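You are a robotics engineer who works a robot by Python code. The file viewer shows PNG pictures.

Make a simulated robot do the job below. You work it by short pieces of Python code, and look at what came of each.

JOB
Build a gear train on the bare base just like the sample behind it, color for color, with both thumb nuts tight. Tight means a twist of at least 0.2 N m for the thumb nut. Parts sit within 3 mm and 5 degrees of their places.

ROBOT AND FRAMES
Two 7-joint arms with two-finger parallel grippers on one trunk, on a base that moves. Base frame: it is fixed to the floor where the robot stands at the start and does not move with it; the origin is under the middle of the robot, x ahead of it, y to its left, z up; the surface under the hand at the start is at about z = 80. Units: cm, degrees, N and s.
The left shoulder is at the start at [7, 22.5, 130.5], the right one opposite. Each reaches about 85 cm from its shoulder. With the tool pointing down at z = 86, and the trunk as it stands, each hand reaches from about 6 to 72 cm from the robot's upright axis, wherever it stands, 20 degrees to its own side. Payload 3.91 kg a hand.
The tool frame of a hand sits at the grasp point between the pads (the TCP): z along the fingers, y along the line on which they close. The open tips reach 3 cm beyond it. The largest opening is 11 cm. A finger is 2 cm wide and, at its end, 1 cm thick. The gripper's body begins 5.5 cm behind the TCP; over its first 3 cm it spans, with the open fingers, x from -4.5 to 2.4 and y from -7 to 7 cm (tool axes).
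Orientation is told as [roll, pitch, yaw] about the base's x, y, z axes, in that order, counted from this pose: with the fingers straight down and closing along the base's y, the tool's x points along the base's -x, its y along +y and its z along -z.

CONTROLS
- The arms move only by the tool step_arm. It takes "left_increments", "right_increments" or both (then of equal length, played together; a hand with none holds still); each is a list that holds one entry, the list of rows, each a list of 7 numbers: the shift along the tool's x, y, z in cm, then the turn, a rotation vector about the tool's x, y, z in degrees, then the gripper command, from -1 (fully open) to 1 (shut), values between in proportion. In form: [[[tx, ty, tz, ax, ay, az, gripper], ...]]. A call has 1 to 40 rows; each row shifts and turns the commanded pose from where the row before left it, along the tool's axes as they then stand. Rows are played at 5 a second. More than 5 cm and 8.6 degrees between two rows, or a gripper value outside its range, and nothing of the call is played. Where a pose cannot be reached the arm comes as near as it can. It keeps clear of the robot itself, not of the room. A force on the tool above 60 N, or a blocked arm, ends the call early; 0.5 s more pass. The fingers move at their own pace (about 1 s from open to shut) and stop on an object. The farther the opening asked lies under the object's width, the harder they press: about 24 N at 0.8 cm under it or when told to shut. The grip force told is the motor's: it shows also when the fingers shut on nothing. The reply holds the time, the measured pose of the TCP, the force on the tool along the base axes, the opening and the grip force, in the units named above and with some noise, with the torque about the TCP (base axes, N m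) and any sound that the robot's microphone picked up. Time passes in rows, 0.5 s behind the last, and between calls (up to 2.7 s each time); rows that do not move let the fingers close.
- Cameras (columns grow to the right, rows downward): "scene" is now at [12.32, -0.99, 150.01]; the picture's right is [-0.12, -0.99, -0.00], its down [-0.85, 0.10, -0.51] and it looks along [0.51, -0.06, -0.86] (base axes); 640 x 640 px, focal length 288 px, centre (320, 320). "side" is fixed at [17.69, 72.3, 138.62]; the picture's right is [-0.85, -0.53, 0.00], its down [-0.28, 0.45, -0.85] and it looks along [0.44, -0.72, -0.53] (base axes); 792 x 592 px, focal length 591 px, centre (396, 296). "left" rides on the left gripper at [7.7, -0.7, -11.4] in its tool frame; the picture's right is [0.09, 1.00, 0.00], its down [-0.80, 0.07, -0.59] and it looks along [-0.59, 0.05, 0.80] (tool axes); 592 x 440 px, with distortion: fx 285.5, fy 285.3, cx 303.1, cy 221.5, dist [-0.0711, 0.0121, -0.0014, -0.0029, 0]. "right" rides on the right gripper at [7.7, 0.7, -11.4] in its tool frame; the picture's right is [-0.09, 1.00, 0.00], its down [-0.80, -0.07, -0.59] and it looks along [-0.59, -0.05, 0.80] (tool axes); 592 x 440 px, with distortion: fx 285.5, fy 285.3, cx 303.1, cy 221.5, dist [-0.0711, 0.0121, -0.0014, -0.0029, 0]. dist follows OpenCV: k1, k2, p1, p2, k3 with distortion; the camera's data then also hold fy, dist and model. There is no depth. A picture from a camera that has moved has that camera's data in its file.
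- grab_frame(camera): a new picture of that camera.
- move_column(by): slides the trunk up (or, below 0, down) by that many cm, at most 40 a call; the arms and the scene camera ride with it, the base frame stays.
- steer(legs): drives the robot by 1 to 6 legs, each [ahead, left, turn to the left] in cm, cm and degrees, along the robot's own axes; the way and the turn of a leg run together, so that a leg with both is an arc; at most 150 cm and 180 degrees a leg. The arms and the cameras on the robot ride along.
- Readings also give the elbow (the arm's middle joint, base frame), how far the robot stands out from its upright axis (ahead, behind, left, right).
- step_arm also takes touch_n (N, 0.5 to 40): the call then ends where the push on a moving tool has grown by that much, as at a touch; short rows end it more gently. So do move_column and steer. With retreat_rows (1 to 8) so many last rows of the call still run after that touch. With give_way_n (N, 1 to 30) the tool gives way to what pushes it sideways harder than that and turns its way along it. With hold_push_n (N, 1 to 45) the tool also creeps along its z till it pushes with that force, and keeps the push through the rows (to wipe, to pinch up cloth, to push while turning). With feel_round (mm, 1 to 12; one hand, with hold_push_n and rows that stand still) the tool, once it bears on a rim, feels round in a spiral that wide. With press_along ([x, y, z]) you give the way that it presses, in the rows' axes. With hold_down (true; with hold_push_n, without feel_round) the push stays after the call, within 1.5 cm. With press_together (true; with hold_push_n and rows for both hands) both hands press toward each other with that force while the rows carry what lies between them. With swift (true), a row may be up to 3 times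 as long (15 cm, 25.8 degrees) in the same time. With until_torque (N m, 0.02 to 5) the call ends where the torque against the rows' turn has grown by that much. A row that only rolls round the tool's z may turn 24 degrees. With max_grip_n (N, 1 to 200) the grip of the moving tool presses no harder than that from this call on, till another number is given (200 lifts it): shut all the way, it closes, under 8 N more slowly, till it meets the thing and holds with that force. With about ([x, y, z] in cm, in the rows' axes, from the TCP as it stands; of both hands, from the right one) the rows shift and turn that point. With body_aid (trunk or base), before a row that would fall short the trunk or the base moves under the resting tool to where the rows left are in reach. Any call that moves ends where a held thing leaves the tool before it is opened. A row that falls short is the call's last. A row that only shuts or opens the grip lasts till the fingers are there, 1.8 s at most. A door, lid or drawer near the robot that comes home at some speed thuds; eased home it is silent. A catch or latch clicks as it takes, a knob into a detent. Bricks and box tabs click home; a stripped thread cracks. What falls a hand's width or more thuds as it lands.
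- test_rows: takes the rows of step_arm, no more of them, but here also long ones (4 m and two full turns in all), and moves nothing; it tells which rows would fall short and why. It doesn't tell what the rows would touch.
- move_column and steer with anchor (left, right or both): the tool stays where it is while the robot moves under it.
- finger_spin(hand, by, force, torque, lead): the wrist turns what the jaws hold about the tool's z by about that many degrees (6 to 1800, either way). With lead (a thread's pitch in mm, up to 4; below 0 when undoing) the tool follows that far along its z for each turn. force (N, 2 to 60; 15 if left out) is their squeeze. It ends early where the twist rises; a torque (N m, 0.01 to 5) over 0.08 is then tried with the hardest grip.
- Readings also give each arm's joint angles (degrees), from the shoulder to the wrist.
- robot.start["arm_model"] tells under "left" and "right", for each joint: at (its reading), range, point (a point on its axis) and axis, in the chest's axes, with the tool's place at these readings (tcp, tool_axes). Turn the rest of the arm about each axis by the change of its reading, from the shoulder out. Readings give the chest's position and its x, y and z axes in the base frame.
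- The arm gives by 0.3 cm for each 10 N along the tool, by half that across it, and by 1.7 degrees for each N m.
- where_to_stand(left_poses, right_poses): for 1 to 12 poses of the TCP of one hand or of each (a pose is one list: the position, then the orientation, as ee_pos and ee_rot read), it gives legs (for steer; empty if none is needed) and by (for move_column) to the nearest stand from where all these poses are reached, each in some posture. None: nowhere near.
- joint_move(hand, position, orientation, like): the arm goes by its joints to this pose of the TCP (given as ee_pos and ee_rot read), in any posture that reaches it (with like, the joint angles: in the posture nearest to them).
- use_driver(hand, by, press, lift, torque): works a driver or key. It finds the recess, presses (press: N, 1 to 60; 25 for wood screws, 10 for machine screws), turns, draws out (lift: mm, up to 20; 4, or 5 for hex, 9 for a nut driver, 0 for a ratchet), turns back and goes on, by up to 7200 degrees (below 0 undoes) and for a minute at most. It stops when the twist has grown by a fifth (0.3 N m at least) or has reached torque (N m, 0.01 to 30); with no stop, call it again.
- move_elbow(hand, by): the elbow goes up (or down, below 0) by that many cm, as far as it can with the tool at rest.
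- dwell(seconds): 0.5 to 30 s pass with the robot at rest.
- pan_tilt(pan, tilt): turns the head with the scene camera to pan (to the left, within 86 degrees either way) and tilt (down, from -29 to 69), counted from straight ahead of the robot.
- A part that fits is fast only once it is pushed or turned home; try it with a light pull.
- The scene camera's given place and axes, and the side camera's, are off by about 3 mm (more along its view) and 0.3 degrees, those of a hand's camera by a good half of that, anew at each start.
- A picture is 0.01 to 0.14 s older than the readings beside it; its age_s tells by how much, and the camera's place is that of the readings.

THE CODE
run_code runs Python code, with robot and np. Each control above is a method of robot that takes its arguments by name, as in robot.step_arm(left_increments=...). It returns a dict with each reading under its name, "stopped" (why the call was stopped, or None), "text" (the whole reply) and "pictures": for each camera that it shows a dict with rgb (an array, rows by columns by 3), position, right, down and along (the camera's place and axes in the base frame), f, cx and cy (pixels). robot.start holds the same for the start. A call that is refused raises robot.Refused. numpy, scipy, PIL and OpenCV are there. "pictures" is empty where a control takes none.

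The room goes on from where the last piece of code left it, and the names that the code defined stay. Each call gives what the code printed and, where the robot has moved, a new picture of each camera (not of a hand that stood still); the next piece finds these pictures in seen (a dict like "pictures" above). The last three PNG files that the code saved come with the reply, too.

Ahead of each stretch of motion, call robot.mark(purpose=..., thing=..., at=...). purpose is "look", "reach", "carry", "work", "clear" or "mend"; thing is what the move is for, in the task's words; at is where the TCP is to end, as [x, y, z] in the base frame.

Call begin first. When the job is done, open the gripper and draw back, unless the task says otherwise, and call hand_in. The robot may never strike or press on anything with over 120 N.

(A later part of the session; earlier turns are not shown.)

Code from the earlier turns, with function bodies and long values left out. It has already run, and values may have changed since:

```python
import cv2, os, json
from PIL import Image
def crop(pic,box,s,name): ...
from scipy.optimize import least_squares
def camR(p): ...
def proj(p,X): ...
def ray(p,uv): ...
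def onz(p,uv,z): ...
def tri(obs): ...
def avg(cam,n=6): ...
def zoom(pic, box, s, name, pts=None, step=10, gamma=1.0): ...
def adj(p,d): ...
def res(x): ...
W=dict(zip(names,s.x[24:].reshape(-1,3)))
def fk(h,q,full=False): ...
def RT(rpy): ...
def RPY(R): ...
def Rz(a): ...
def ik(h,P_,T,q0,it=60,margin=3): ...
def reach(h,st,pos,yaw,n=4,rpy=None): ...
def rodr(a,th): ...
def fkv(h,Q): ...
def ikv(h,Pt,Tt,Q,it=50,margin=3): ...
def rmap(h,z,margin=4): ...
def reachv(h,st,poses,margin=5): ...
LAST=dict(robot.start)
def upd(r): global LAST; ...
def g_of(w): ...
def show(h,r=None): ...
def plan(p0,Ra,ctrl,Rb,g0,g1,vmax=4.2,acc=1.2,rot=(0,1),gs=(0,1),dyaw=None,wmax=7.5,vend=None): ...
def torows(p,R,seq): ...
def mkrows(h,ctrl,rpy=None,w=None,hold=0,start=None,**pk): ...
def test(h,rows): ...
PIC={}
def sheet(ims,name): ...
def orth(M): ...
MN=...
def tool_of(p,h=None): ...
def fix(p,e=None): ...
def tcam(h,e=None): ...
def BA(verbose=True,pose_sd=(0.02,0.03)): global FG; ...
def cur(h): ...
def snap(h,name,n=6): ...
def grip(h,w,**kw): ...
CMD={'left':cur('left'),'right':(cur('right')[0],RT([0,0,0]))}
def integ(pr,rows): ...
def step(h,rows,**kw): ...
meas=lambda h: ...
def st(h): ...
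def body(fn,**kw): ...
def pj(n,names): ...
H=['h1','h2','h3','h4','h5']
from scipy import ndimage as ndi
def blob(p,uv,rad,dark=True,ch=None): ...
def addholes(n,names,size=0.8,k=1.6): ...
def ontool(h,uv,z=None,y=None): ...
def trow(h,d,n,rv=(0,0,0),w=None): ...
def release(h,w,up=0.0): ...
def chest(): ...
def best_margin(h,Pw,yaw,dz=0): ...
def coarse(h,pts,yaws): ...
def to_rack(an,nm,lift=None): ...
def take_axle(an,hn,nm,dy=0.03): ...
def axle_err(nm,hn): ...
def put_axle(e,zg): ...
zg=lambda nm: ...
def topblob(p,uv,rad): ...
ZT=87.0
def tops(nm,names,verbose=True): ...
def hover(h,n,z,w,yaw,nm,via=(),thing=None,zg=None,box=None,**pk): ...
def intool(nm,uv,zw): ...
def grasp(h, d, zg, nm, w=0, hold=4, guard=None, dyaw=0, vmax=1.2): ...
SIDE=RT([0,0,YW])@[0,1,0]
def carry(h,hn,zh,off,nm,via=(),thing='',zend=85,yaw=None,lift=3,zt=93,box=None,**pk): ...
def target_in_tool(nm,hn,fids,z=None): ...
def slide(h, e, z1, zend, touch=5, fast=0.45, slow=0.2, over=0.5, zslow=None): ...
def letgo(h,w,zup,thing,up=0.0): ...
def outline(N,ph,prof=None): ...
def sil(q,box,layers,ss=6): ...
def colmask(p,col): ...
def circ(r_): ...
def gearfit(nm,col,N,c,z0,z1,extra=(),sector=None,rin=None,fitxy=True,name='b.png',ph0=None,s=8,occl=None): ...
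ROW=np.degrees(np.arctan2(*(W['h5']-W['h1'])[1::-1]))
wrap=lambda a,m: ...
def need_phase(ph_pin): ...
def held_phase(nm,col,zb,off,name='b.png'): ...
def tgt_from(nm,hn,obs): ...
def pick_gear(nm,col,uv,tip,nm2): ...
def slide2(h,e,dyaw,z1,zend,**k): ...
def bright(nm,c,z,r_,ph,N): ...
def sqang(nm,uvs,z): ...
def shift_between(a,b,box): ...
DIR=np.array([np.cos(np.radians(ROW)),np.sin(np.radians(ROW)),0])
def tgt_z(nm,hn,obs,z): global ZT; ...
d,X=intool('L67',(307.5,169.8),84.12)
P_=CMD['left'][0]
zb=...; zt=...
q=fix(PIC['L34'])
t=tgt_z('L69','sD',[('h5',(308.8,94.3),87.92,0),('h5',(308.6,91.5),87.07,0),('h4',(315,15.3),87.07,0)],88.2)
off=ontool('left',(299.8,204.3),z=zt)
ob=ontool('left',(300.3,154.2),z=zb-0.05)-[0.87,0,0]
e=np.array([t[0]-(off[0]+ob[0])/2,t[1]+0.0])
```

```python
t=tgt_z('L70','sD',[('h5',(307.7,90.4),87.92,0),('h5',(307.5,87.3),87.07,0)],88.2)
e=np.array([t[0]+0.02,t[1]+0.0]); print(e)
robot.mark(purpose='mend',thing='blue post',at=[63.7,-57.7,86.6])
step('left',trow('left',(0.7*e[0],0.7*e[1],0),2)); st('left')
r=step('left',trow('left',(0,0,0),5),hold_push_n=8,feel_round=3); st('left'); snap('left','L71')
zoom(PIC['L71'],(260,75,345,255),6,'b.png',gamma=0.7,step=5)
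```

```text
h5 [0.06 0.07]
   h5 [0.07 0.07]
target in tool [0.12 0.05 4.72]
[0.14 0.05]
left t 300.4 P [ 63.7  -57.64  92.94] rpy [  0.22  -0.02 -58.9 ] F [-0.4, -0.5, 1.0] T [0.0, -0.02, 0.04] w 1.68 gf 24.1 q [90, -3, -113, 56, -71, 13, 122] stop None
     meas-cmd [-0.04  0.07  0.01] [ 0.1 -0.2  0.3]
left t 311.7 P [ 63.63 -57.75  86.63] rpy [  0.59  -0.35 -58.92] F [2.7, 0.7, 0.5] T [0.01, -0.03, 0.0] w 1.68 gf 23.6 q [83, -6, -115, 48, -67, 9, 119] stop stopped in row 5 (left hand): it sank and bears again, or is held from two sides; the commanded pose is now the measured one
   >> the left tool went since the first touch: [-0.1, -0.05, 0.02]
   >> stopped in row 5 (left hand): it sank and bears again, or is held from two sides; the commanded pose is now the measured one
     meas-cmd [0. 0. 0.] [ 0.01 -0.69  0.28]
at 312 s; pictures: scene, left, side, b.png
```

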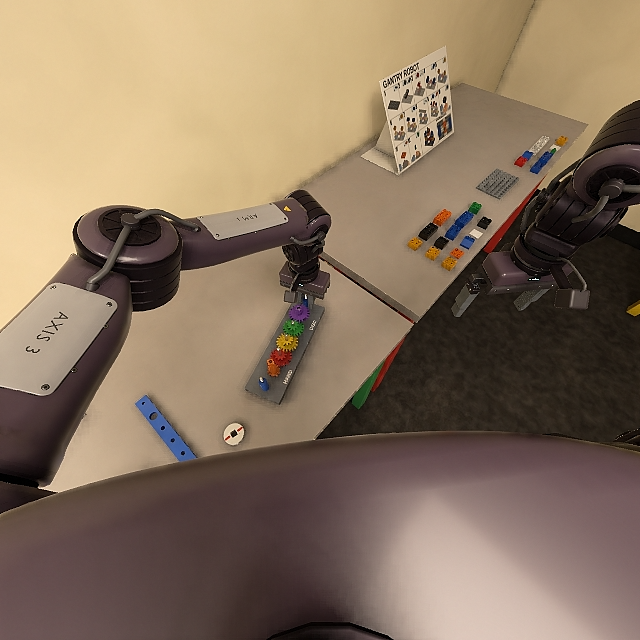

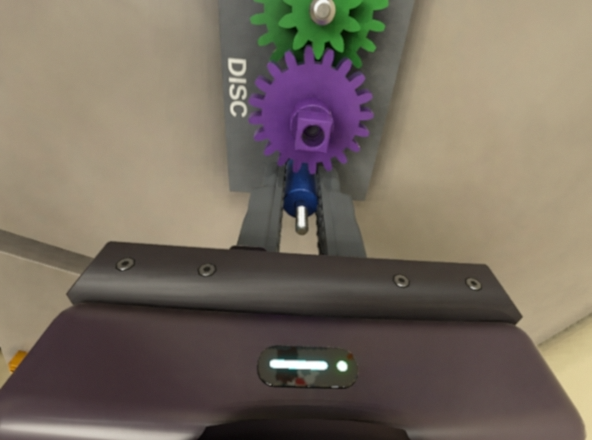

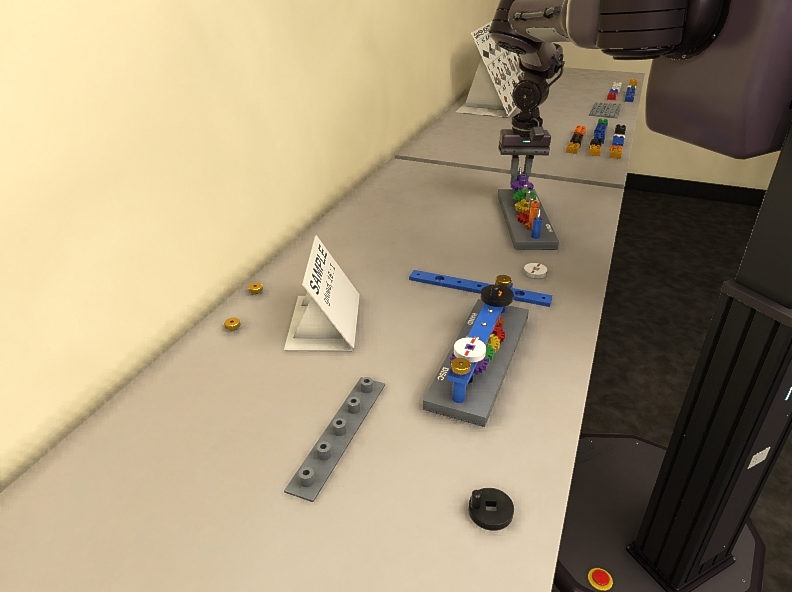

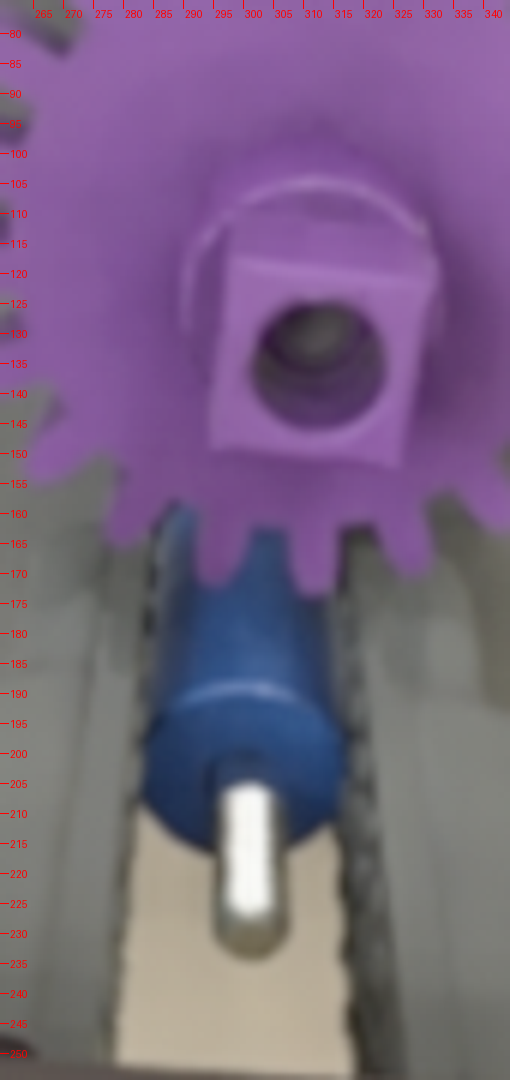

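```python
CMD['left']=cur('left')
_step=step
def step(h,rows,**kw):
    r=_step(h,rows,**kw)
    if r['stopped'] and 'now the measured one' in r['stopped']: CMD[h]=cur(h)
    return r
letgo('left',3.6,92.8,'blue post'); snap('left','L72')
b=W['b3']; BA_=np.degrees(np.arctan2(*(W['b0']-W['b6'])[1::-1])); print(b,BA_)
yb=BA_-180; h=W['h3']
pts=[[68,-45,93],[66,-28,92],[58,-16,89],[b[0],b[1],86],[b[0],b[1],83.2],[b[0],b[1],85],[60,-14.5,89],[66,-18,93],[66,-32,94],[h[0],h[1],94],[h[0],h[1],89]]
yw=[-85,-130,-165,yb,yb,yb,yb,-180,-215,ROW-180,ROW-180]
test('left',coarse('left',pts,yw))
zoom(PIC['L27'],(0,0,260,170),5,'a.png',pj('L27',['b0','b1','b2','b3']))
```

```text
[ 54.08 -15.11  80.83] 11.045679128847016
11 rows: every row is in reach
at 314 s; pictures: scene, left, side, a.png
```

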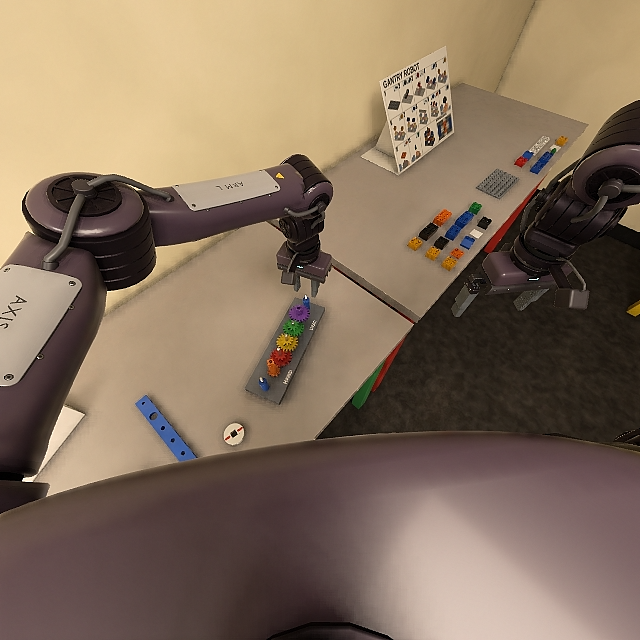

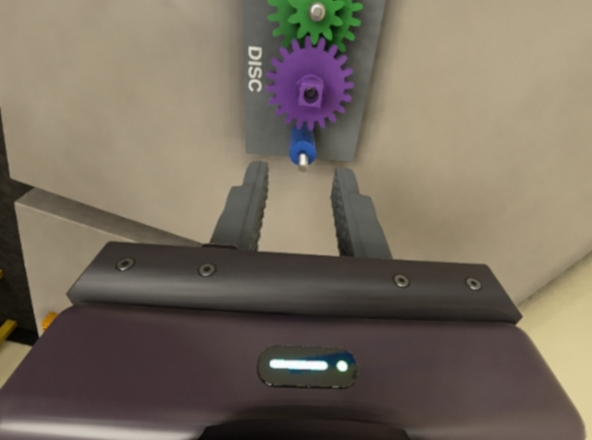

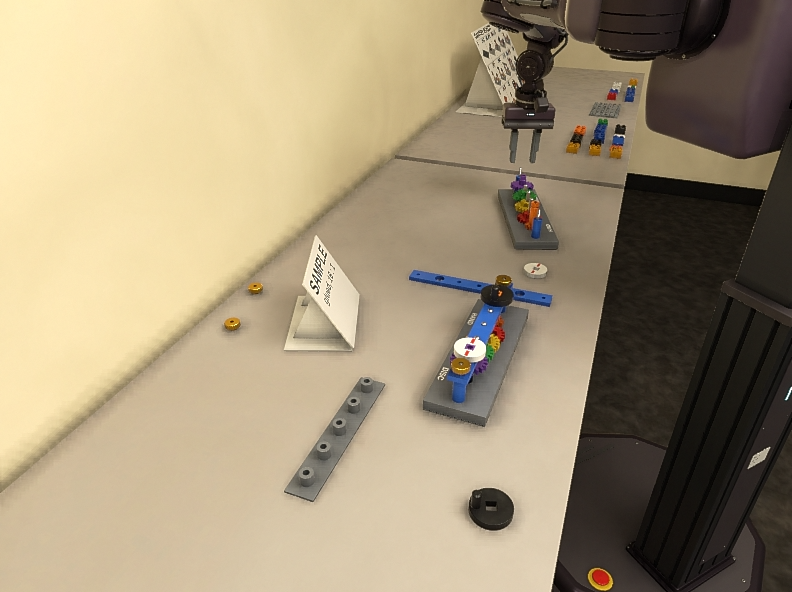

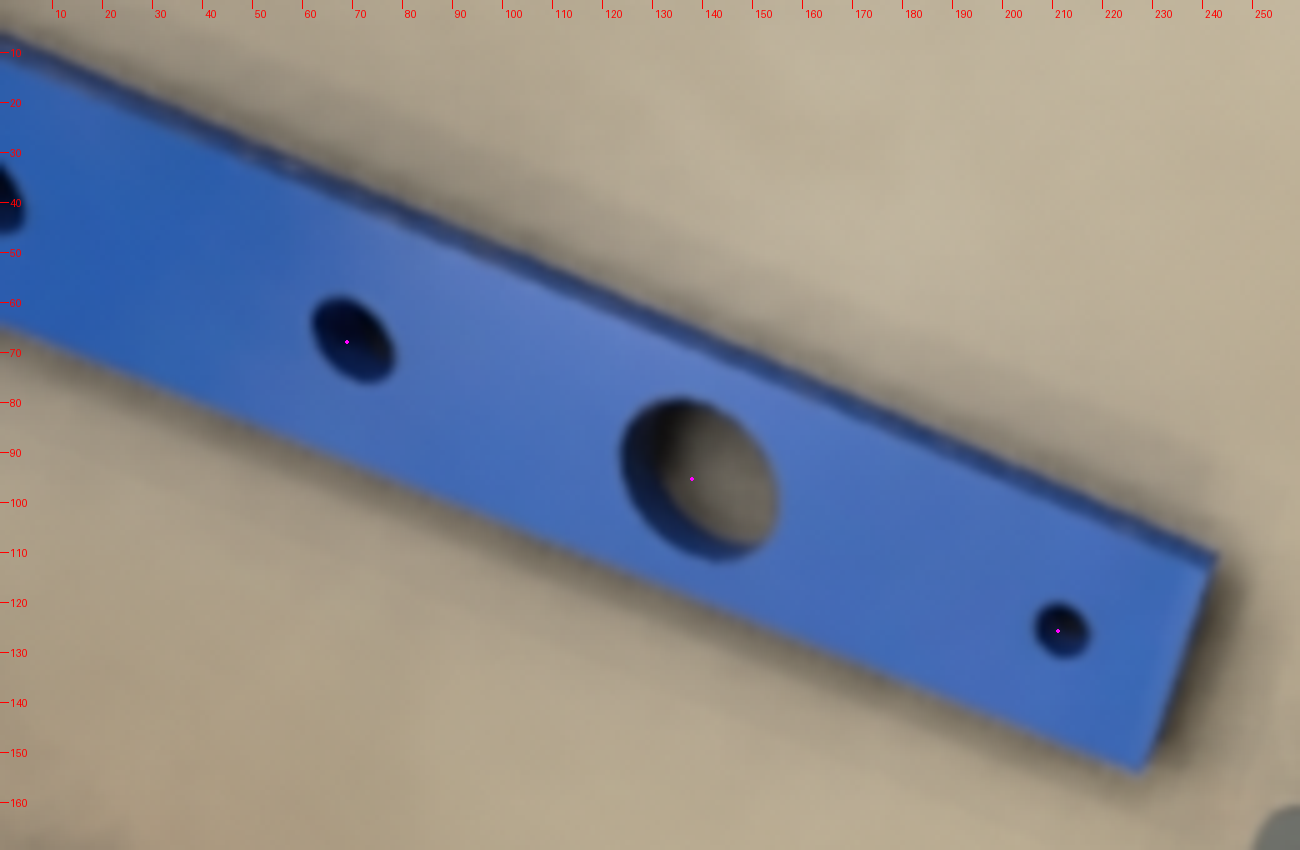

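```python
def rect(nm,c,z,ang,sx,sy,res=40):
    q=fix(PIC[nm]); u=np.array([np.cos(np.radians(ang)),np.sin(np.radians(ang))]); v=np.array([-u[1],u[0]])
    a,b=np.meshgrid(np.arange(sx[0],sx[1],1/res),np.arange(sy[1],sy[0],-1/res))
    X=np.c_[c[0]+a.ravel()*u[0]+b.ravel()*v[0],c[1]+a.ravel()*u[1]+b.ravel()*v[1],np.full(a.size,z)]
    uv=proj(q,X).astype(np.float32).reshape(*a.shape,2)
    return cv2.remap(PIC[nm]['rgb'],uv[...,0],uv[...,1],cv2.INTER_CUBIC),a,b
def circfit(nm,c,z,r0,sign=1,ch=(0,0,1),angs=None,span=0.22):
    q=fix(PIC[nm]); g=PIC[nm]['rgb'].astype(float)@np.array(ch,float); c=np.array(c[:2],float)
    angs=np.radians(np.arange(0,360,6) if angs is None else angs)
    for it in range(4):
        rs=r0+np.arange(-span,span,0.01); P_=[]
        for a in angs:
            uv=proj(q,np.c_[c[0]+rs*np.cos(a),c[1]+rs*np.sin(a),np.full(len(rs),z)])
            if uv.min()<1 or uv[:,0].max()>590: continue
            pr=ndi.map_coordinates(g,uv.T[::-1],order=1); gr=sign*ndi.gaussian_filter1d(pr,3,order=1); gr=np.clip(gr-0.5*gr.max(),0,None)
            if gr.sum()>0: rr=(gr*rs).sum()/gr.sum(); P_.append(c+rr*np.array([np.cos(a),np.sin(a)]))
        P_=np.array(P_); s=least_squares(lambda x:np.hypot(*(P_-x[:2]).T)-x[2],np.r_[c,r0],loss='soft_l1',f_scale=0.015); c,r0=s.x[:2],s.x[2]
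    return c,r0,np.std(s.fun)
for nm in('L27','L35'):
    o=[circfit(nm,W[k],80.8,r_) for k,r_ in(('b0',.33),('b1',.9),('b2',.43))]; print(nm,o,[np.linalg.norm(o[i][0]-o[i+1][0]) for i in(0,1)])
UB=np.array([np.cos(np.radians(BA_)),np.sin(np.radians(BA_)),0]); W['bg']=W['b3']+1.9*UB
P_=CMD['left'][0]
hover('left','bg',85.8,4.6,yb,'L73',via=[[P_[0]+4,P_[1]+5,93.2],[67,-28,92],[58,-16,89.5]],thing='bridge',zg=83.2,box=(240,0,370,260),dyaw=yb-RPY(CMD['left'][1])[2],rot=(0.05,0.85))
zoom(PIC['L73'],(220,0,390,260),5,'a.png',pj('L73',['b1','b2','b3']))
```

```text
L27 [(array([ 65.81, -12.8 ]), np.float64(0.31983762869755883), np.float64(0.003243388372855868)), (array([ 61.61, -13.62]), np.float64(0.8934588357608116), np.float64(0.005107715247134699)), (array([ 57.87, -14.35]), np.float64(0.4298641047051389), np.float64(0.003760763120489034))] [np.float64(4.27882419590431), np.float64(3.8193320863023392)]
L35 [(array([ 65.68, -12.98]), np.float64(0.3075617599101345), np.float64(0.005367588685209504)), (array([ 61.5, -13.8]), np.float64(0.8839079174011174), np.float64(0.004782603076615699)), (array([ 57.78, -14.52]), np.float64(0.43121685016408706), np.float64(0.003301721604423774))] [np.float64(4.261429824007534), np.float64(3.7843502607335404)]
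23 rows: every row is in reach
left t 320.1 P [ 55.87 -14.84  85.73] rpy [   0.39   -0.24 -169.21] F [0.5, 0.4, -0.7] T [0.0, -0.03, 0.03] w 4.57 gf 0.0 q [90, 82, -130, 128, -56, -23, -10] stop None
     meas-cmd [-0.07 -0.1  -0.07] [-0.43  0.16 -0.26]
[298.57 163.35]
at 320 s; pictures: scene, left, side, a.png
```

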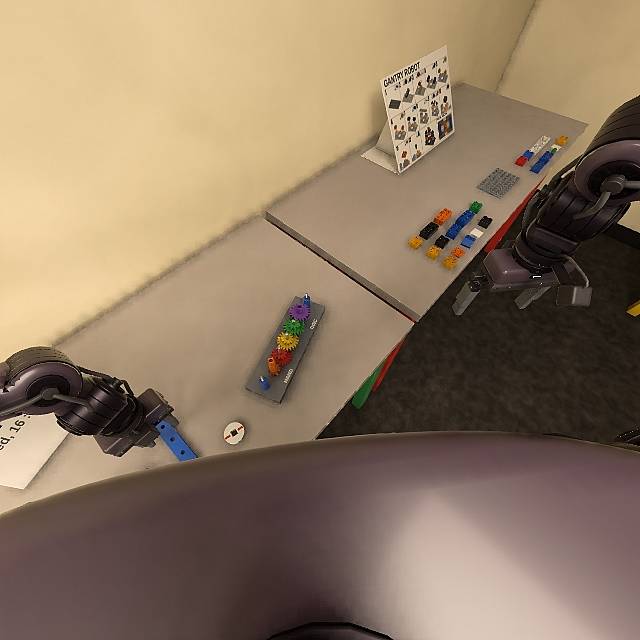

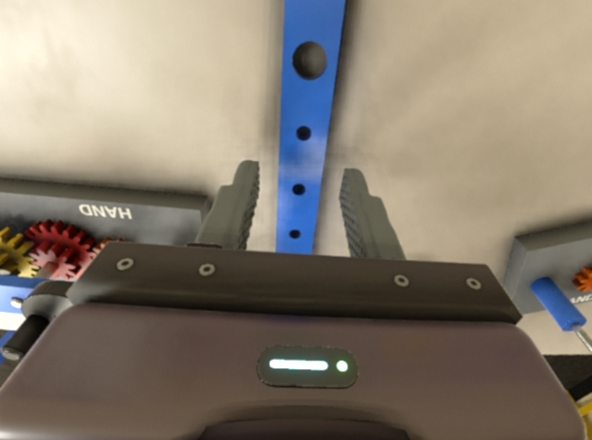

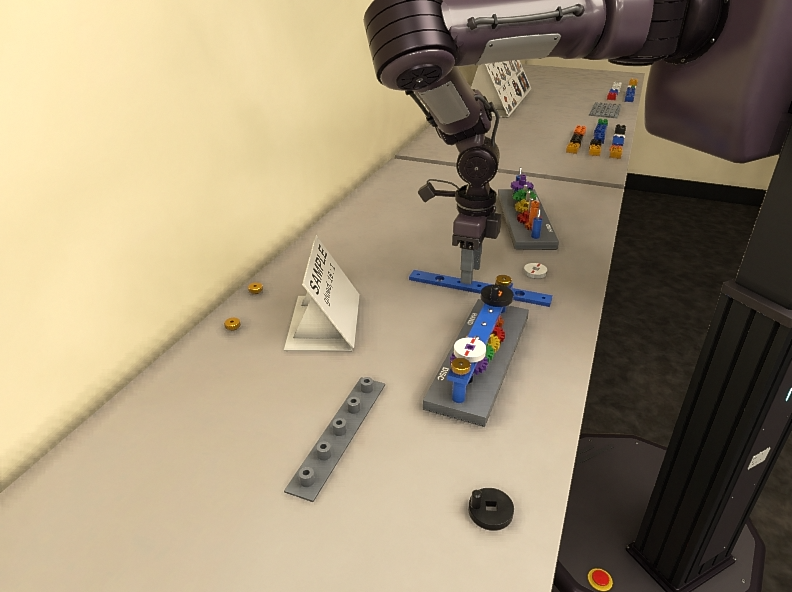

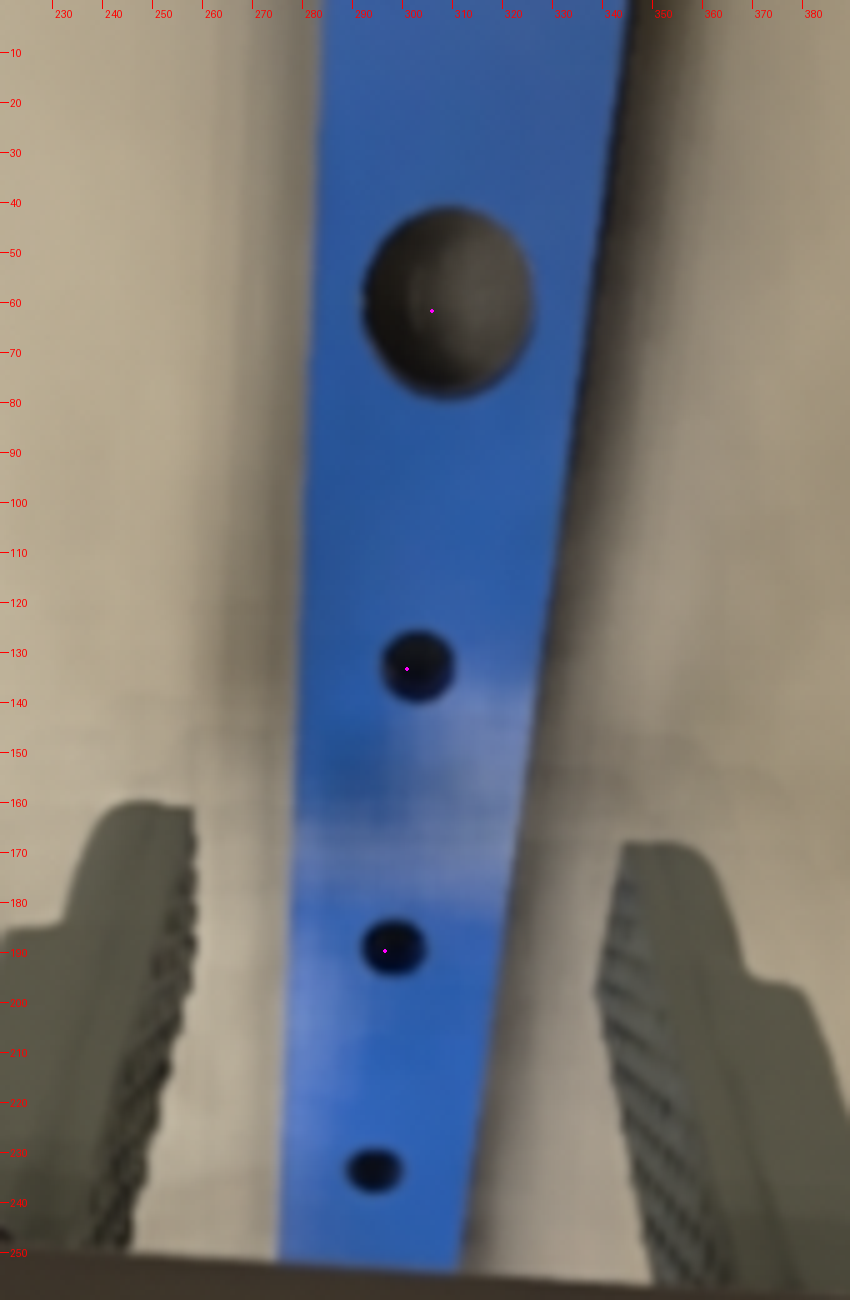

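```python
BH={'b1':(7.63,.89),'b2':(3.815,.43),'b3':(0,.43),'b4':(-3.815,.43)}
def linefit(xs,C):
    C=np.array(C);xs=np.array(xs); A=np.c_[np.ones(len(xs)),xs]; k=np.linalg.lstsq(A,C,rcond=None)[0]
    return k[0],np.degrees(np.arctan2(k[1][1],k[1][0])),np.linalg.norm(k[1]),(C-A@k)
o=[circfit('L73',W[k]+[0,-0.12,0],80.8,r_) for k,(x,r_) in BH.items()]; print(o)
c3,ang,sc,rs=linefit([v[0] for v in BH.values()],[a[0] for a in o]); print(c3,ang,sc,rs)
Pm,Rm=cur('left'); CMD['left']=(CMD['left'][0],Rm)
d=Rm.T@(np.r_[c3+1.9*UB[:2],80.8]-Pm); dy=wrap(ang-180-RPY(Rm)[2],180); print(d,dy)
grasp('left',d,83.2,'L74',dyaw=dy,guard=5)
zoom(PIC['L74'],(220,0,390,260),5,'a.png')
```

```text
[(array([ 61.62, -13.79]), np.float64(0.8868539440512416), np.float64(0.01030356961007858)), (array([ 57.87, -14.5 ]), np.float64(0.42507832699166714), np.float64(0.004479448591282729)), (array([ 54.13, -15.22]), np.float64(0.41641875209937823), np.float64(0.004426547293822794)), (array([ 50.38, -15.93]), np.float64(0.40262934348476426), np.float64(0.006452366530997126))]
[ 54.13 -15.22] 10.80828110299588 0.9992679593731705 [[ 0. -0.]
 [-0. -0.]
 [ 0.  0.]
 [-0. -0.]]
[ 0.14 -0.    4.93] 0.021449069458611802
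left t 323.4 P [ 56.07 -14.68  83.07] rpy [  -0.11   -0.04 -169.18] F [0.6, 0.1, -0.6] T [0.01, -0.02, 0.0] w 2.71 gf 23.9 q [80, 79, -124, 124, -53, -25, -12] stop None
     meas-cmd [-0.01  0.04 -0.2 ] [0.1  0.06 0.01]
at 323 s; pictures: scene, left, side, a.png
```

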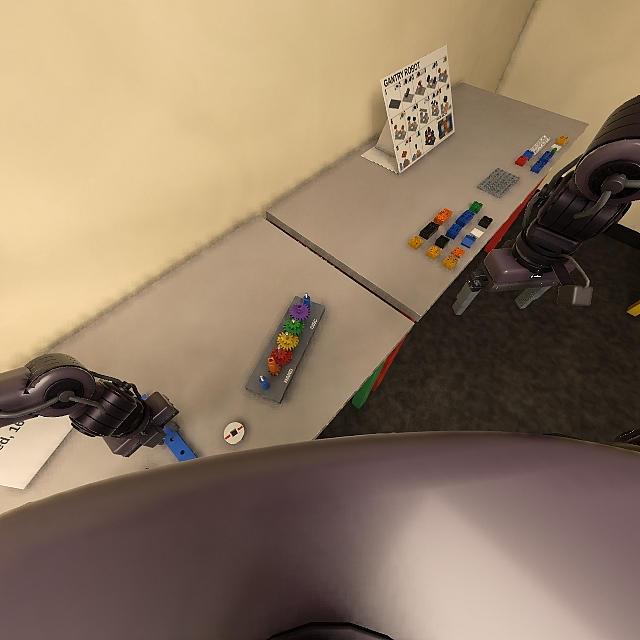

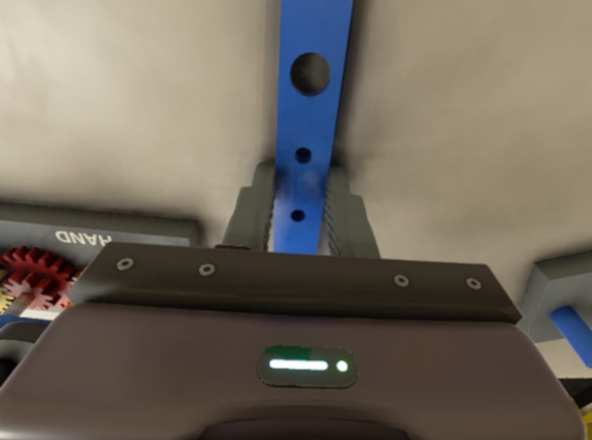

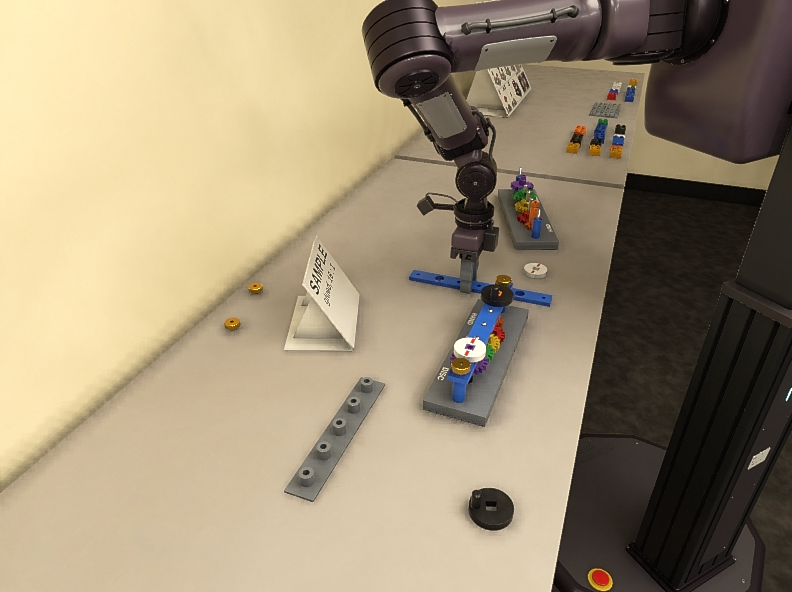

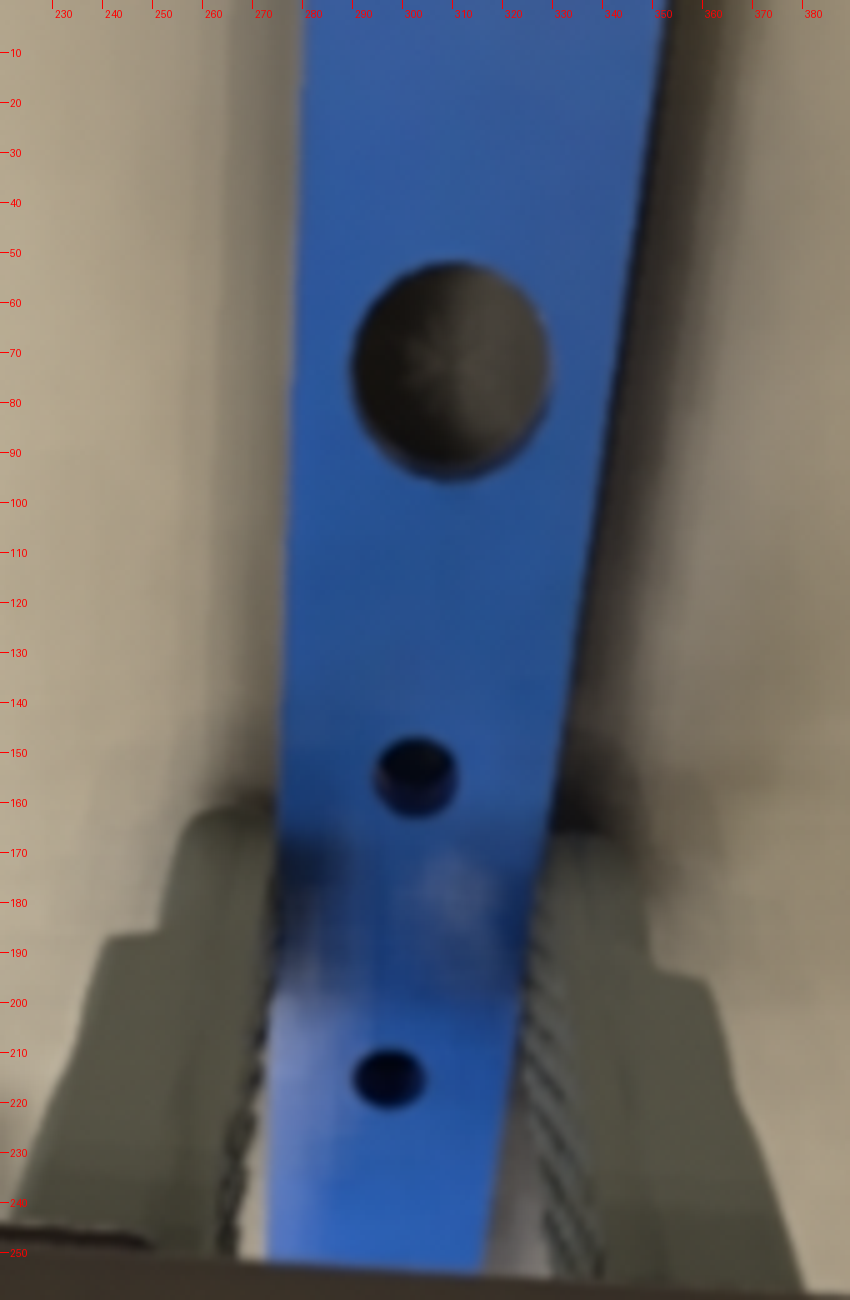

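```python
def bridge_in_tool(nm,zt,guess=-1.9):
    P_,R=tool_of(PIC[nm]); 
    # work in the tool frame: a picture whose camera is given in tool axes
    PIC['_t']=dict(PIC[nm]); PIC['_t']['position']=MN['left'][0]; PIC['_t']['right'],PIC['_t']['down'],PIC['_t']['along']=MN['left'][1]
    ks=['b1','b2','b3']; o=[circfit('_t',[guess+BH[k][0],0],zt,BH[k][1]) for k in ks]
    c3,ang,sc,rs=linefit([BH[k][0] for k in ks],[a[0] for a in o]); print(nm,'centre',c3.round(3),'angle',round(ang,3),'scale',round(sc,4),'radii',[round(a[1],3) for a in o],[round(a[2],3) for a in o],rs.ravel().round(3)); return c3,ang,sc
zb=cur('left')[0][2]-80.0
c3,ang,sc=bridge_in_tool('L74',zb-0.8)
yawB=ROW-180+ang; T=W['h3']*[1,1,0]+[0.05,0.04,0]-RT([0,0,yawB])@[c3[0],c3[1],0]+[0,0,88.2+zb+1.8]
P_,R_=CMD['left']
ctrl=[P_+[0,0,2.5],P_+4*UB+[0,0,6.5],P_+11*UB+[0,0,11.3],[67,-26,95],T+6*SIDE+[0,0,2.2],T+[0,0,2.2],T]
seq=plan(P_,R_,ctrl,RT([0,0,yawB]),1,1,acc=0.6,vend=0.35,rot=(0.3,0.85),dyaw=yawB-(RPY(R_)[2]),vmax=3.5,wmax=6)
print(RPY(R_),yawB)
def seg(a,b,n=40): return np.linspace(np.array(a,float),np.array(b,float),n)
obst={'sample':np.concatenate([seg([46.9,-9.3,z],[42.7,17,z]) for z in(84,86,88.4)]+[seg([45.8,-1.8,88],[45.8,-1.8,90.2],5)]),
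 'sign':np.concatenate([seg(np.array([63.1,12.6,80])*(1-f)+f*np.array([69.5,15.9,92.5]),np.array([71.8,-1.8,80])*(1-f)+f*np.array([77.6,1.8,92.5])) for f in np.linspace(0,1,12)]),
 'train':np.concatenate([seg([*W['sH'][:2],z],[*W['sD'][:2],z]) for z in(84,86,88.2)])}
def clear(seq,pts):
    for k,o in obst.items():
        dd=[np.linalg.norm((p+pts@R.T)[:,None]-o,axis=2).min() for p,R,g in seq]; print(k,'min',round(min(dd),1),'at row',int(np.argmin(dd)),'of',len(seq),np.round(dd[-8:],1) if k=='train' else '')
bp=np.concatenate([seg([-15.5,y,zb],[11.7,y,zb]) for y in(-1.4,0,1.4)]); clear(seq,bp)
rows=torows(P_,R_,seq)+[[0,0,0,0,0,0,1]]
ok='every row' in test('left',rows)
```

```text
L74 centre [-1.99  0.  ] angle -0.031 scale 0.998 radii [np.float64(0.888), np.float64(0.431), np.float64(0.416)] [np.float64(0.011), np.float64(0.009), np.float64(0.003)] [ 0. -0. -0.  0.  0. -0.]
[   0.      0.   -169.19] -239.28346520494497
sample min 5.6 at row 5 of 27 
sign min 10.1 at row 5 of 27 
train min 1.8 at row 26 of 27 [6.6 5.5 4.5 3.9 3.5 2.7 2.1 1.8]
28 rows: every row is in reach
at 323 s; pictures: scene, side
```

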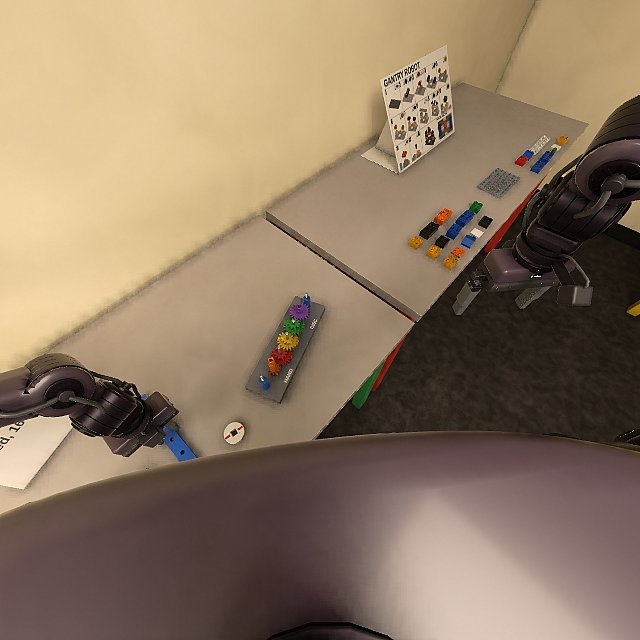

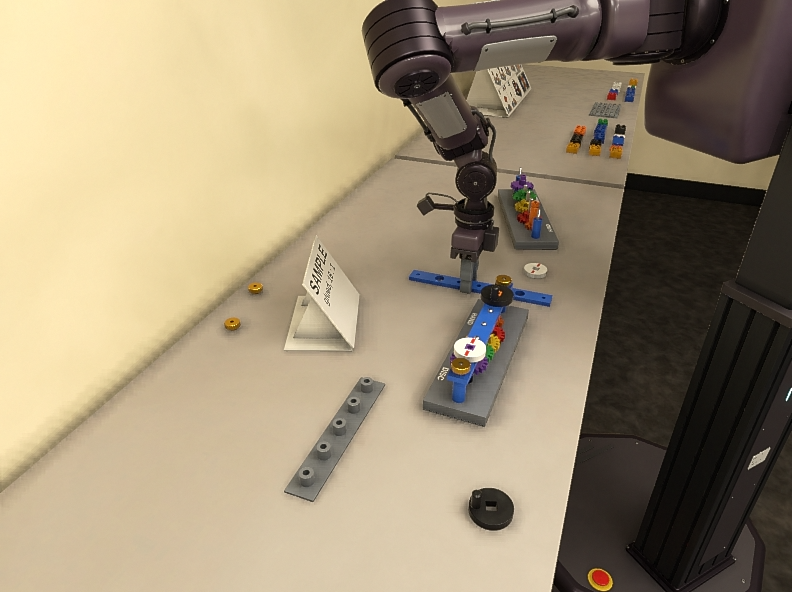

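```python
robot.mark(purpose='carry',thing='bridge',at=[T[0],T[1],89.2])
step('left',rows); st('left'); snap('left','L75'); PIC['S2']=dict(avg('side'),hand='side'); PIC['C2']=dict(avg('scene'),hand='scene'); snap('right','R3')
bridge_in_tool('L75',zb-0.8)
zoom(PIC['L75'],(220,0,390,260),5,'a.png',proj(fix(PIC['L75']),[[*W[k][:2],ZT] for k in H]))
sheet([zoom(PIC['S2'],(490,140,570,255),8,None),zoom(PIC['R3'],(480,110,592,260),6,None)],'b.png')
```

```text
left t 329.8 P [ 58.69 -49.23  92.77] rpy [ -0.15  -0.18 120.89] F [0.2, 0.2, -0.7] T [-0.04, -0.03, -0.04] w 2.71 gf 24.5 q [95, 13, -113, 89, -68, 5, -43] stop None
     meas-cmd [-0.01 -0.03 -0.3 ] [ 0.23 -0.03  0.17]
L75 centre [-1.98  0.  ] angle 0.016 scale 0.9946 radii [np.float64(0.898), np.float64(0.423), np.float64(0.424)] [np.float64(0.01), np.float64(0.022), np.float64(0.005)] [ 0.01  0.   -0.01 -0.01  0.01  0.  ]
at 330 s; pictures: scene, left, side, a.png, b.png
```

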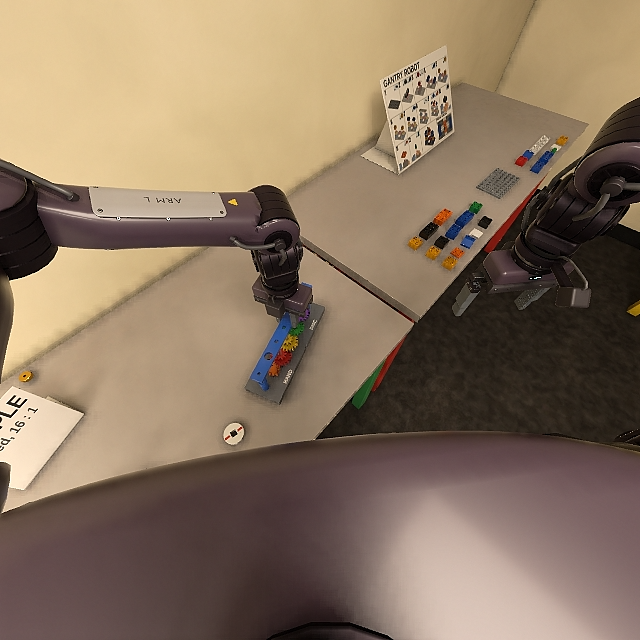

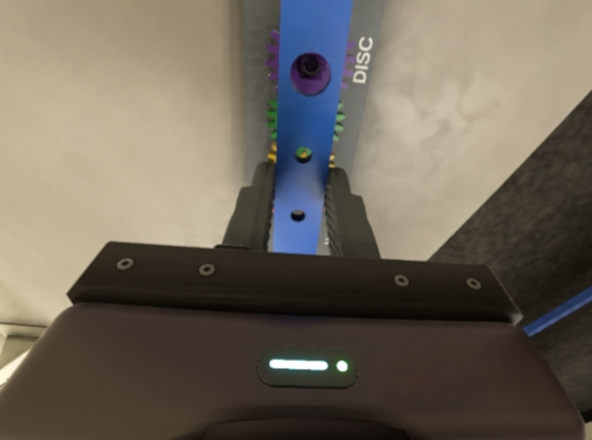

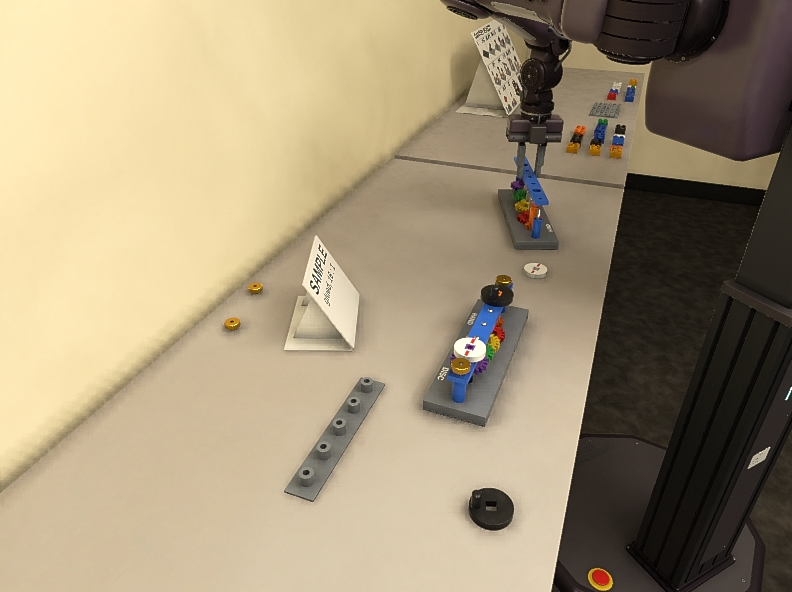

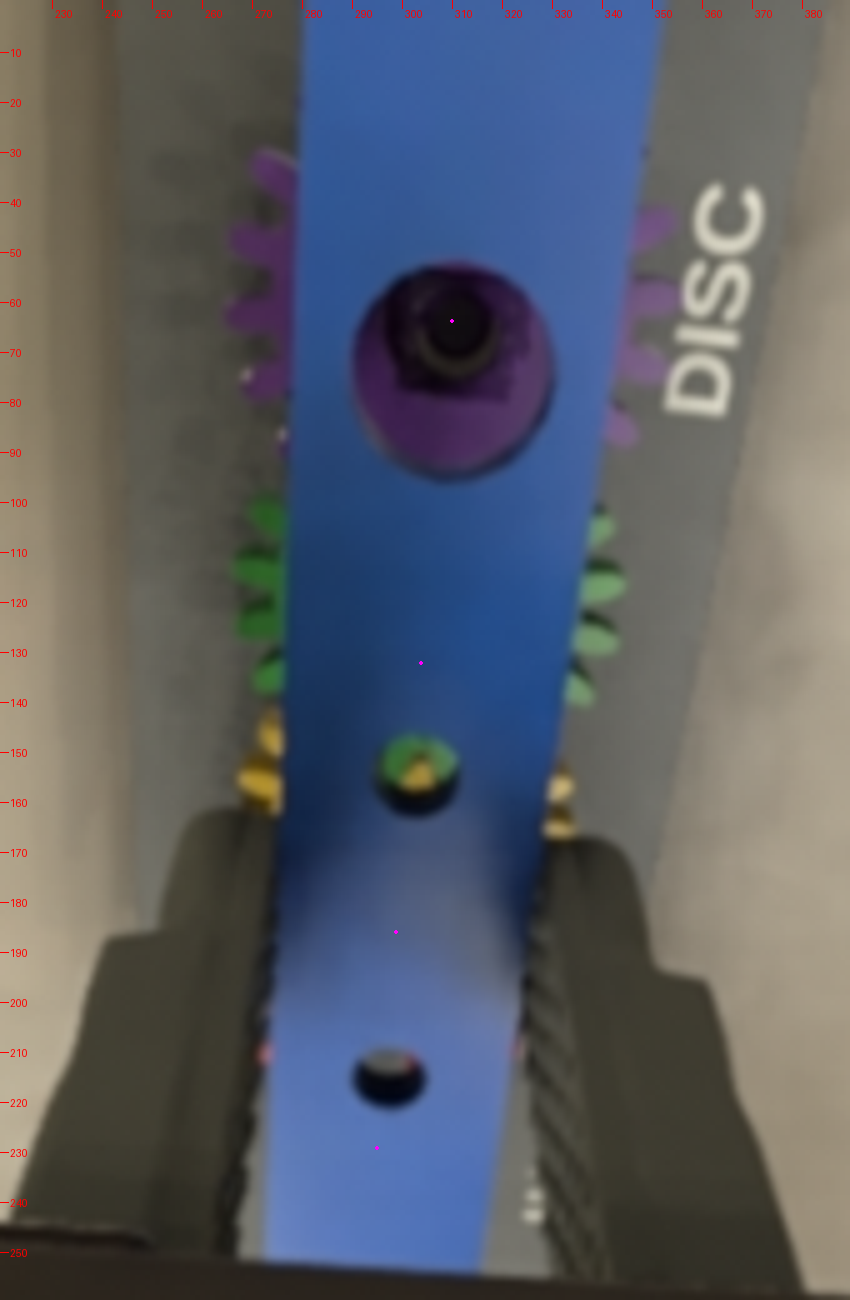

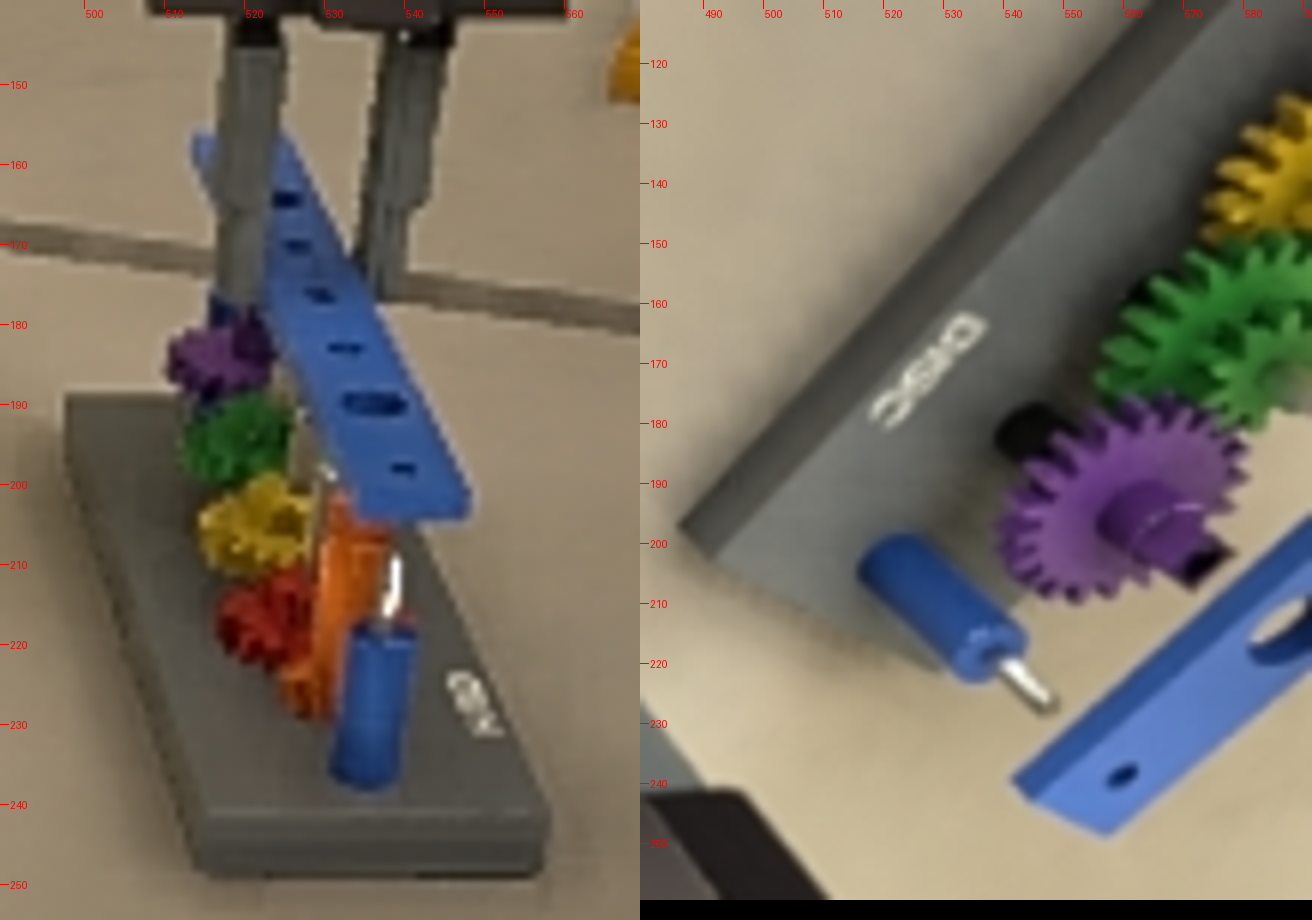

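```python
def edgefit(nm,side,xr,z=82.0,hw=4.6,span=0.45,ch=(1,0.3,-0.8)):
    q=fix(PIC[nm]); g=PIC[nm]['rgb'].astype(float)@np.array(ch,float); N=np.array([-DIR[1],DIR[0],0]); out=[]
    for x in np.arange(xr[0],xr[1],0.15):
        ys=side*(hw+np.arange(-span,span,0.01)); X=W['h3']*[1,1,0]+[0,0,z]+x*DIR+ys[:,None]*N; uv=proj(q,X)
        if uv.min()<2: continue
        pr=ndi.map_coordinates(g,uv.T[::-1],order=1); gr=ndi.gaussian_filter1d(pr,4,order=1); gr=np.clip(gr-0.6*gr.max(),0,None)
        if gr.sum()>0: out.append((x,(gr*ys).sum()/gr.sum()))
    o=np.array(out); s=least_squares(lambda k:k[0]+k[1]*o[:,0]-o[:,1],[o[:,1].mean(),0],loss='soft_l1',f_scale=0.01)
    return s.x[0]+s.x[1]*o[:,0].mean(),np.degrees(s.x[1]),np.std(s.fun),o[:,0].mean()
for nm,xr in(('L7',(0,9)),('L5',(0,9)),('L33',(0,7)),('L75',(1.5,9))):
    print(nm,np.round(edgefit(nm,1,xr),3),np.round(edgefit(nm,-1,xr),3))
for nm,ks in (('L7',['h3','h4']),('L5',['h3','h4','h5'])):
    o=[circfit(nm,W[k],82.0,0.41,ch=(.3,.3,.3)) for k in ks]; N=np.array([-DIR[1],DIR[0]])
    print(nm,[(round((a[0]-W['h3'][:2])@DIR[:2],3),round((a[0]-W['h3'][:2])@N,3),round(a[1],3)) for a in o])
im,_,_=rect('L75',W['h5'],87.92,ROW,(-1.6,1.6),(-1.6,1.6),200); im=(255*(np.clip(im/90,0,1))**0.7).astype(np.uint8)
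im2,_,_=rect('L72',W['h5'],87.92,ROW,(-1.6,1.6),(-1.6,1.6),200)
for i in (im,im2): cv2.circle(i,(320,320),86,(0,255,255),1); cv2.circle(i,(320,320),2,(0,255,255),1)
Image.fromarray(np.hstack([im,im2])).save('a.png')
```

```text
L7 [4.85 0.36 0.04 4.42] [-4.5   0.65  0.07  4.42]
L5 [4.84 0.06 0.02 4.42] [-4.85  0.02  0.06  4.42]
L33 [4.83 0.01 0.03 3.45] [-4.56  0.02  0.07  3.45]
L75 [ 4.54 -0.33  0.05  5.17] [-4.57 -0.26  0.03  5.17]
L7 [(np.float64(-0.025), np.float64(0.047), np.float64(0.388)), (np.float64(3.792), np.float64(0.051), np.float64(0.398))]
L5 [(np.float64(0.038), np.float64(0.021), np.float64(0.362)), (np.float64(3.839), np.float64(0.027), np.float64(0.364)), (np.float64(7.663), np.float64(0.011), np.float64(0.369))]
at 330 s; pictures: a.png
```

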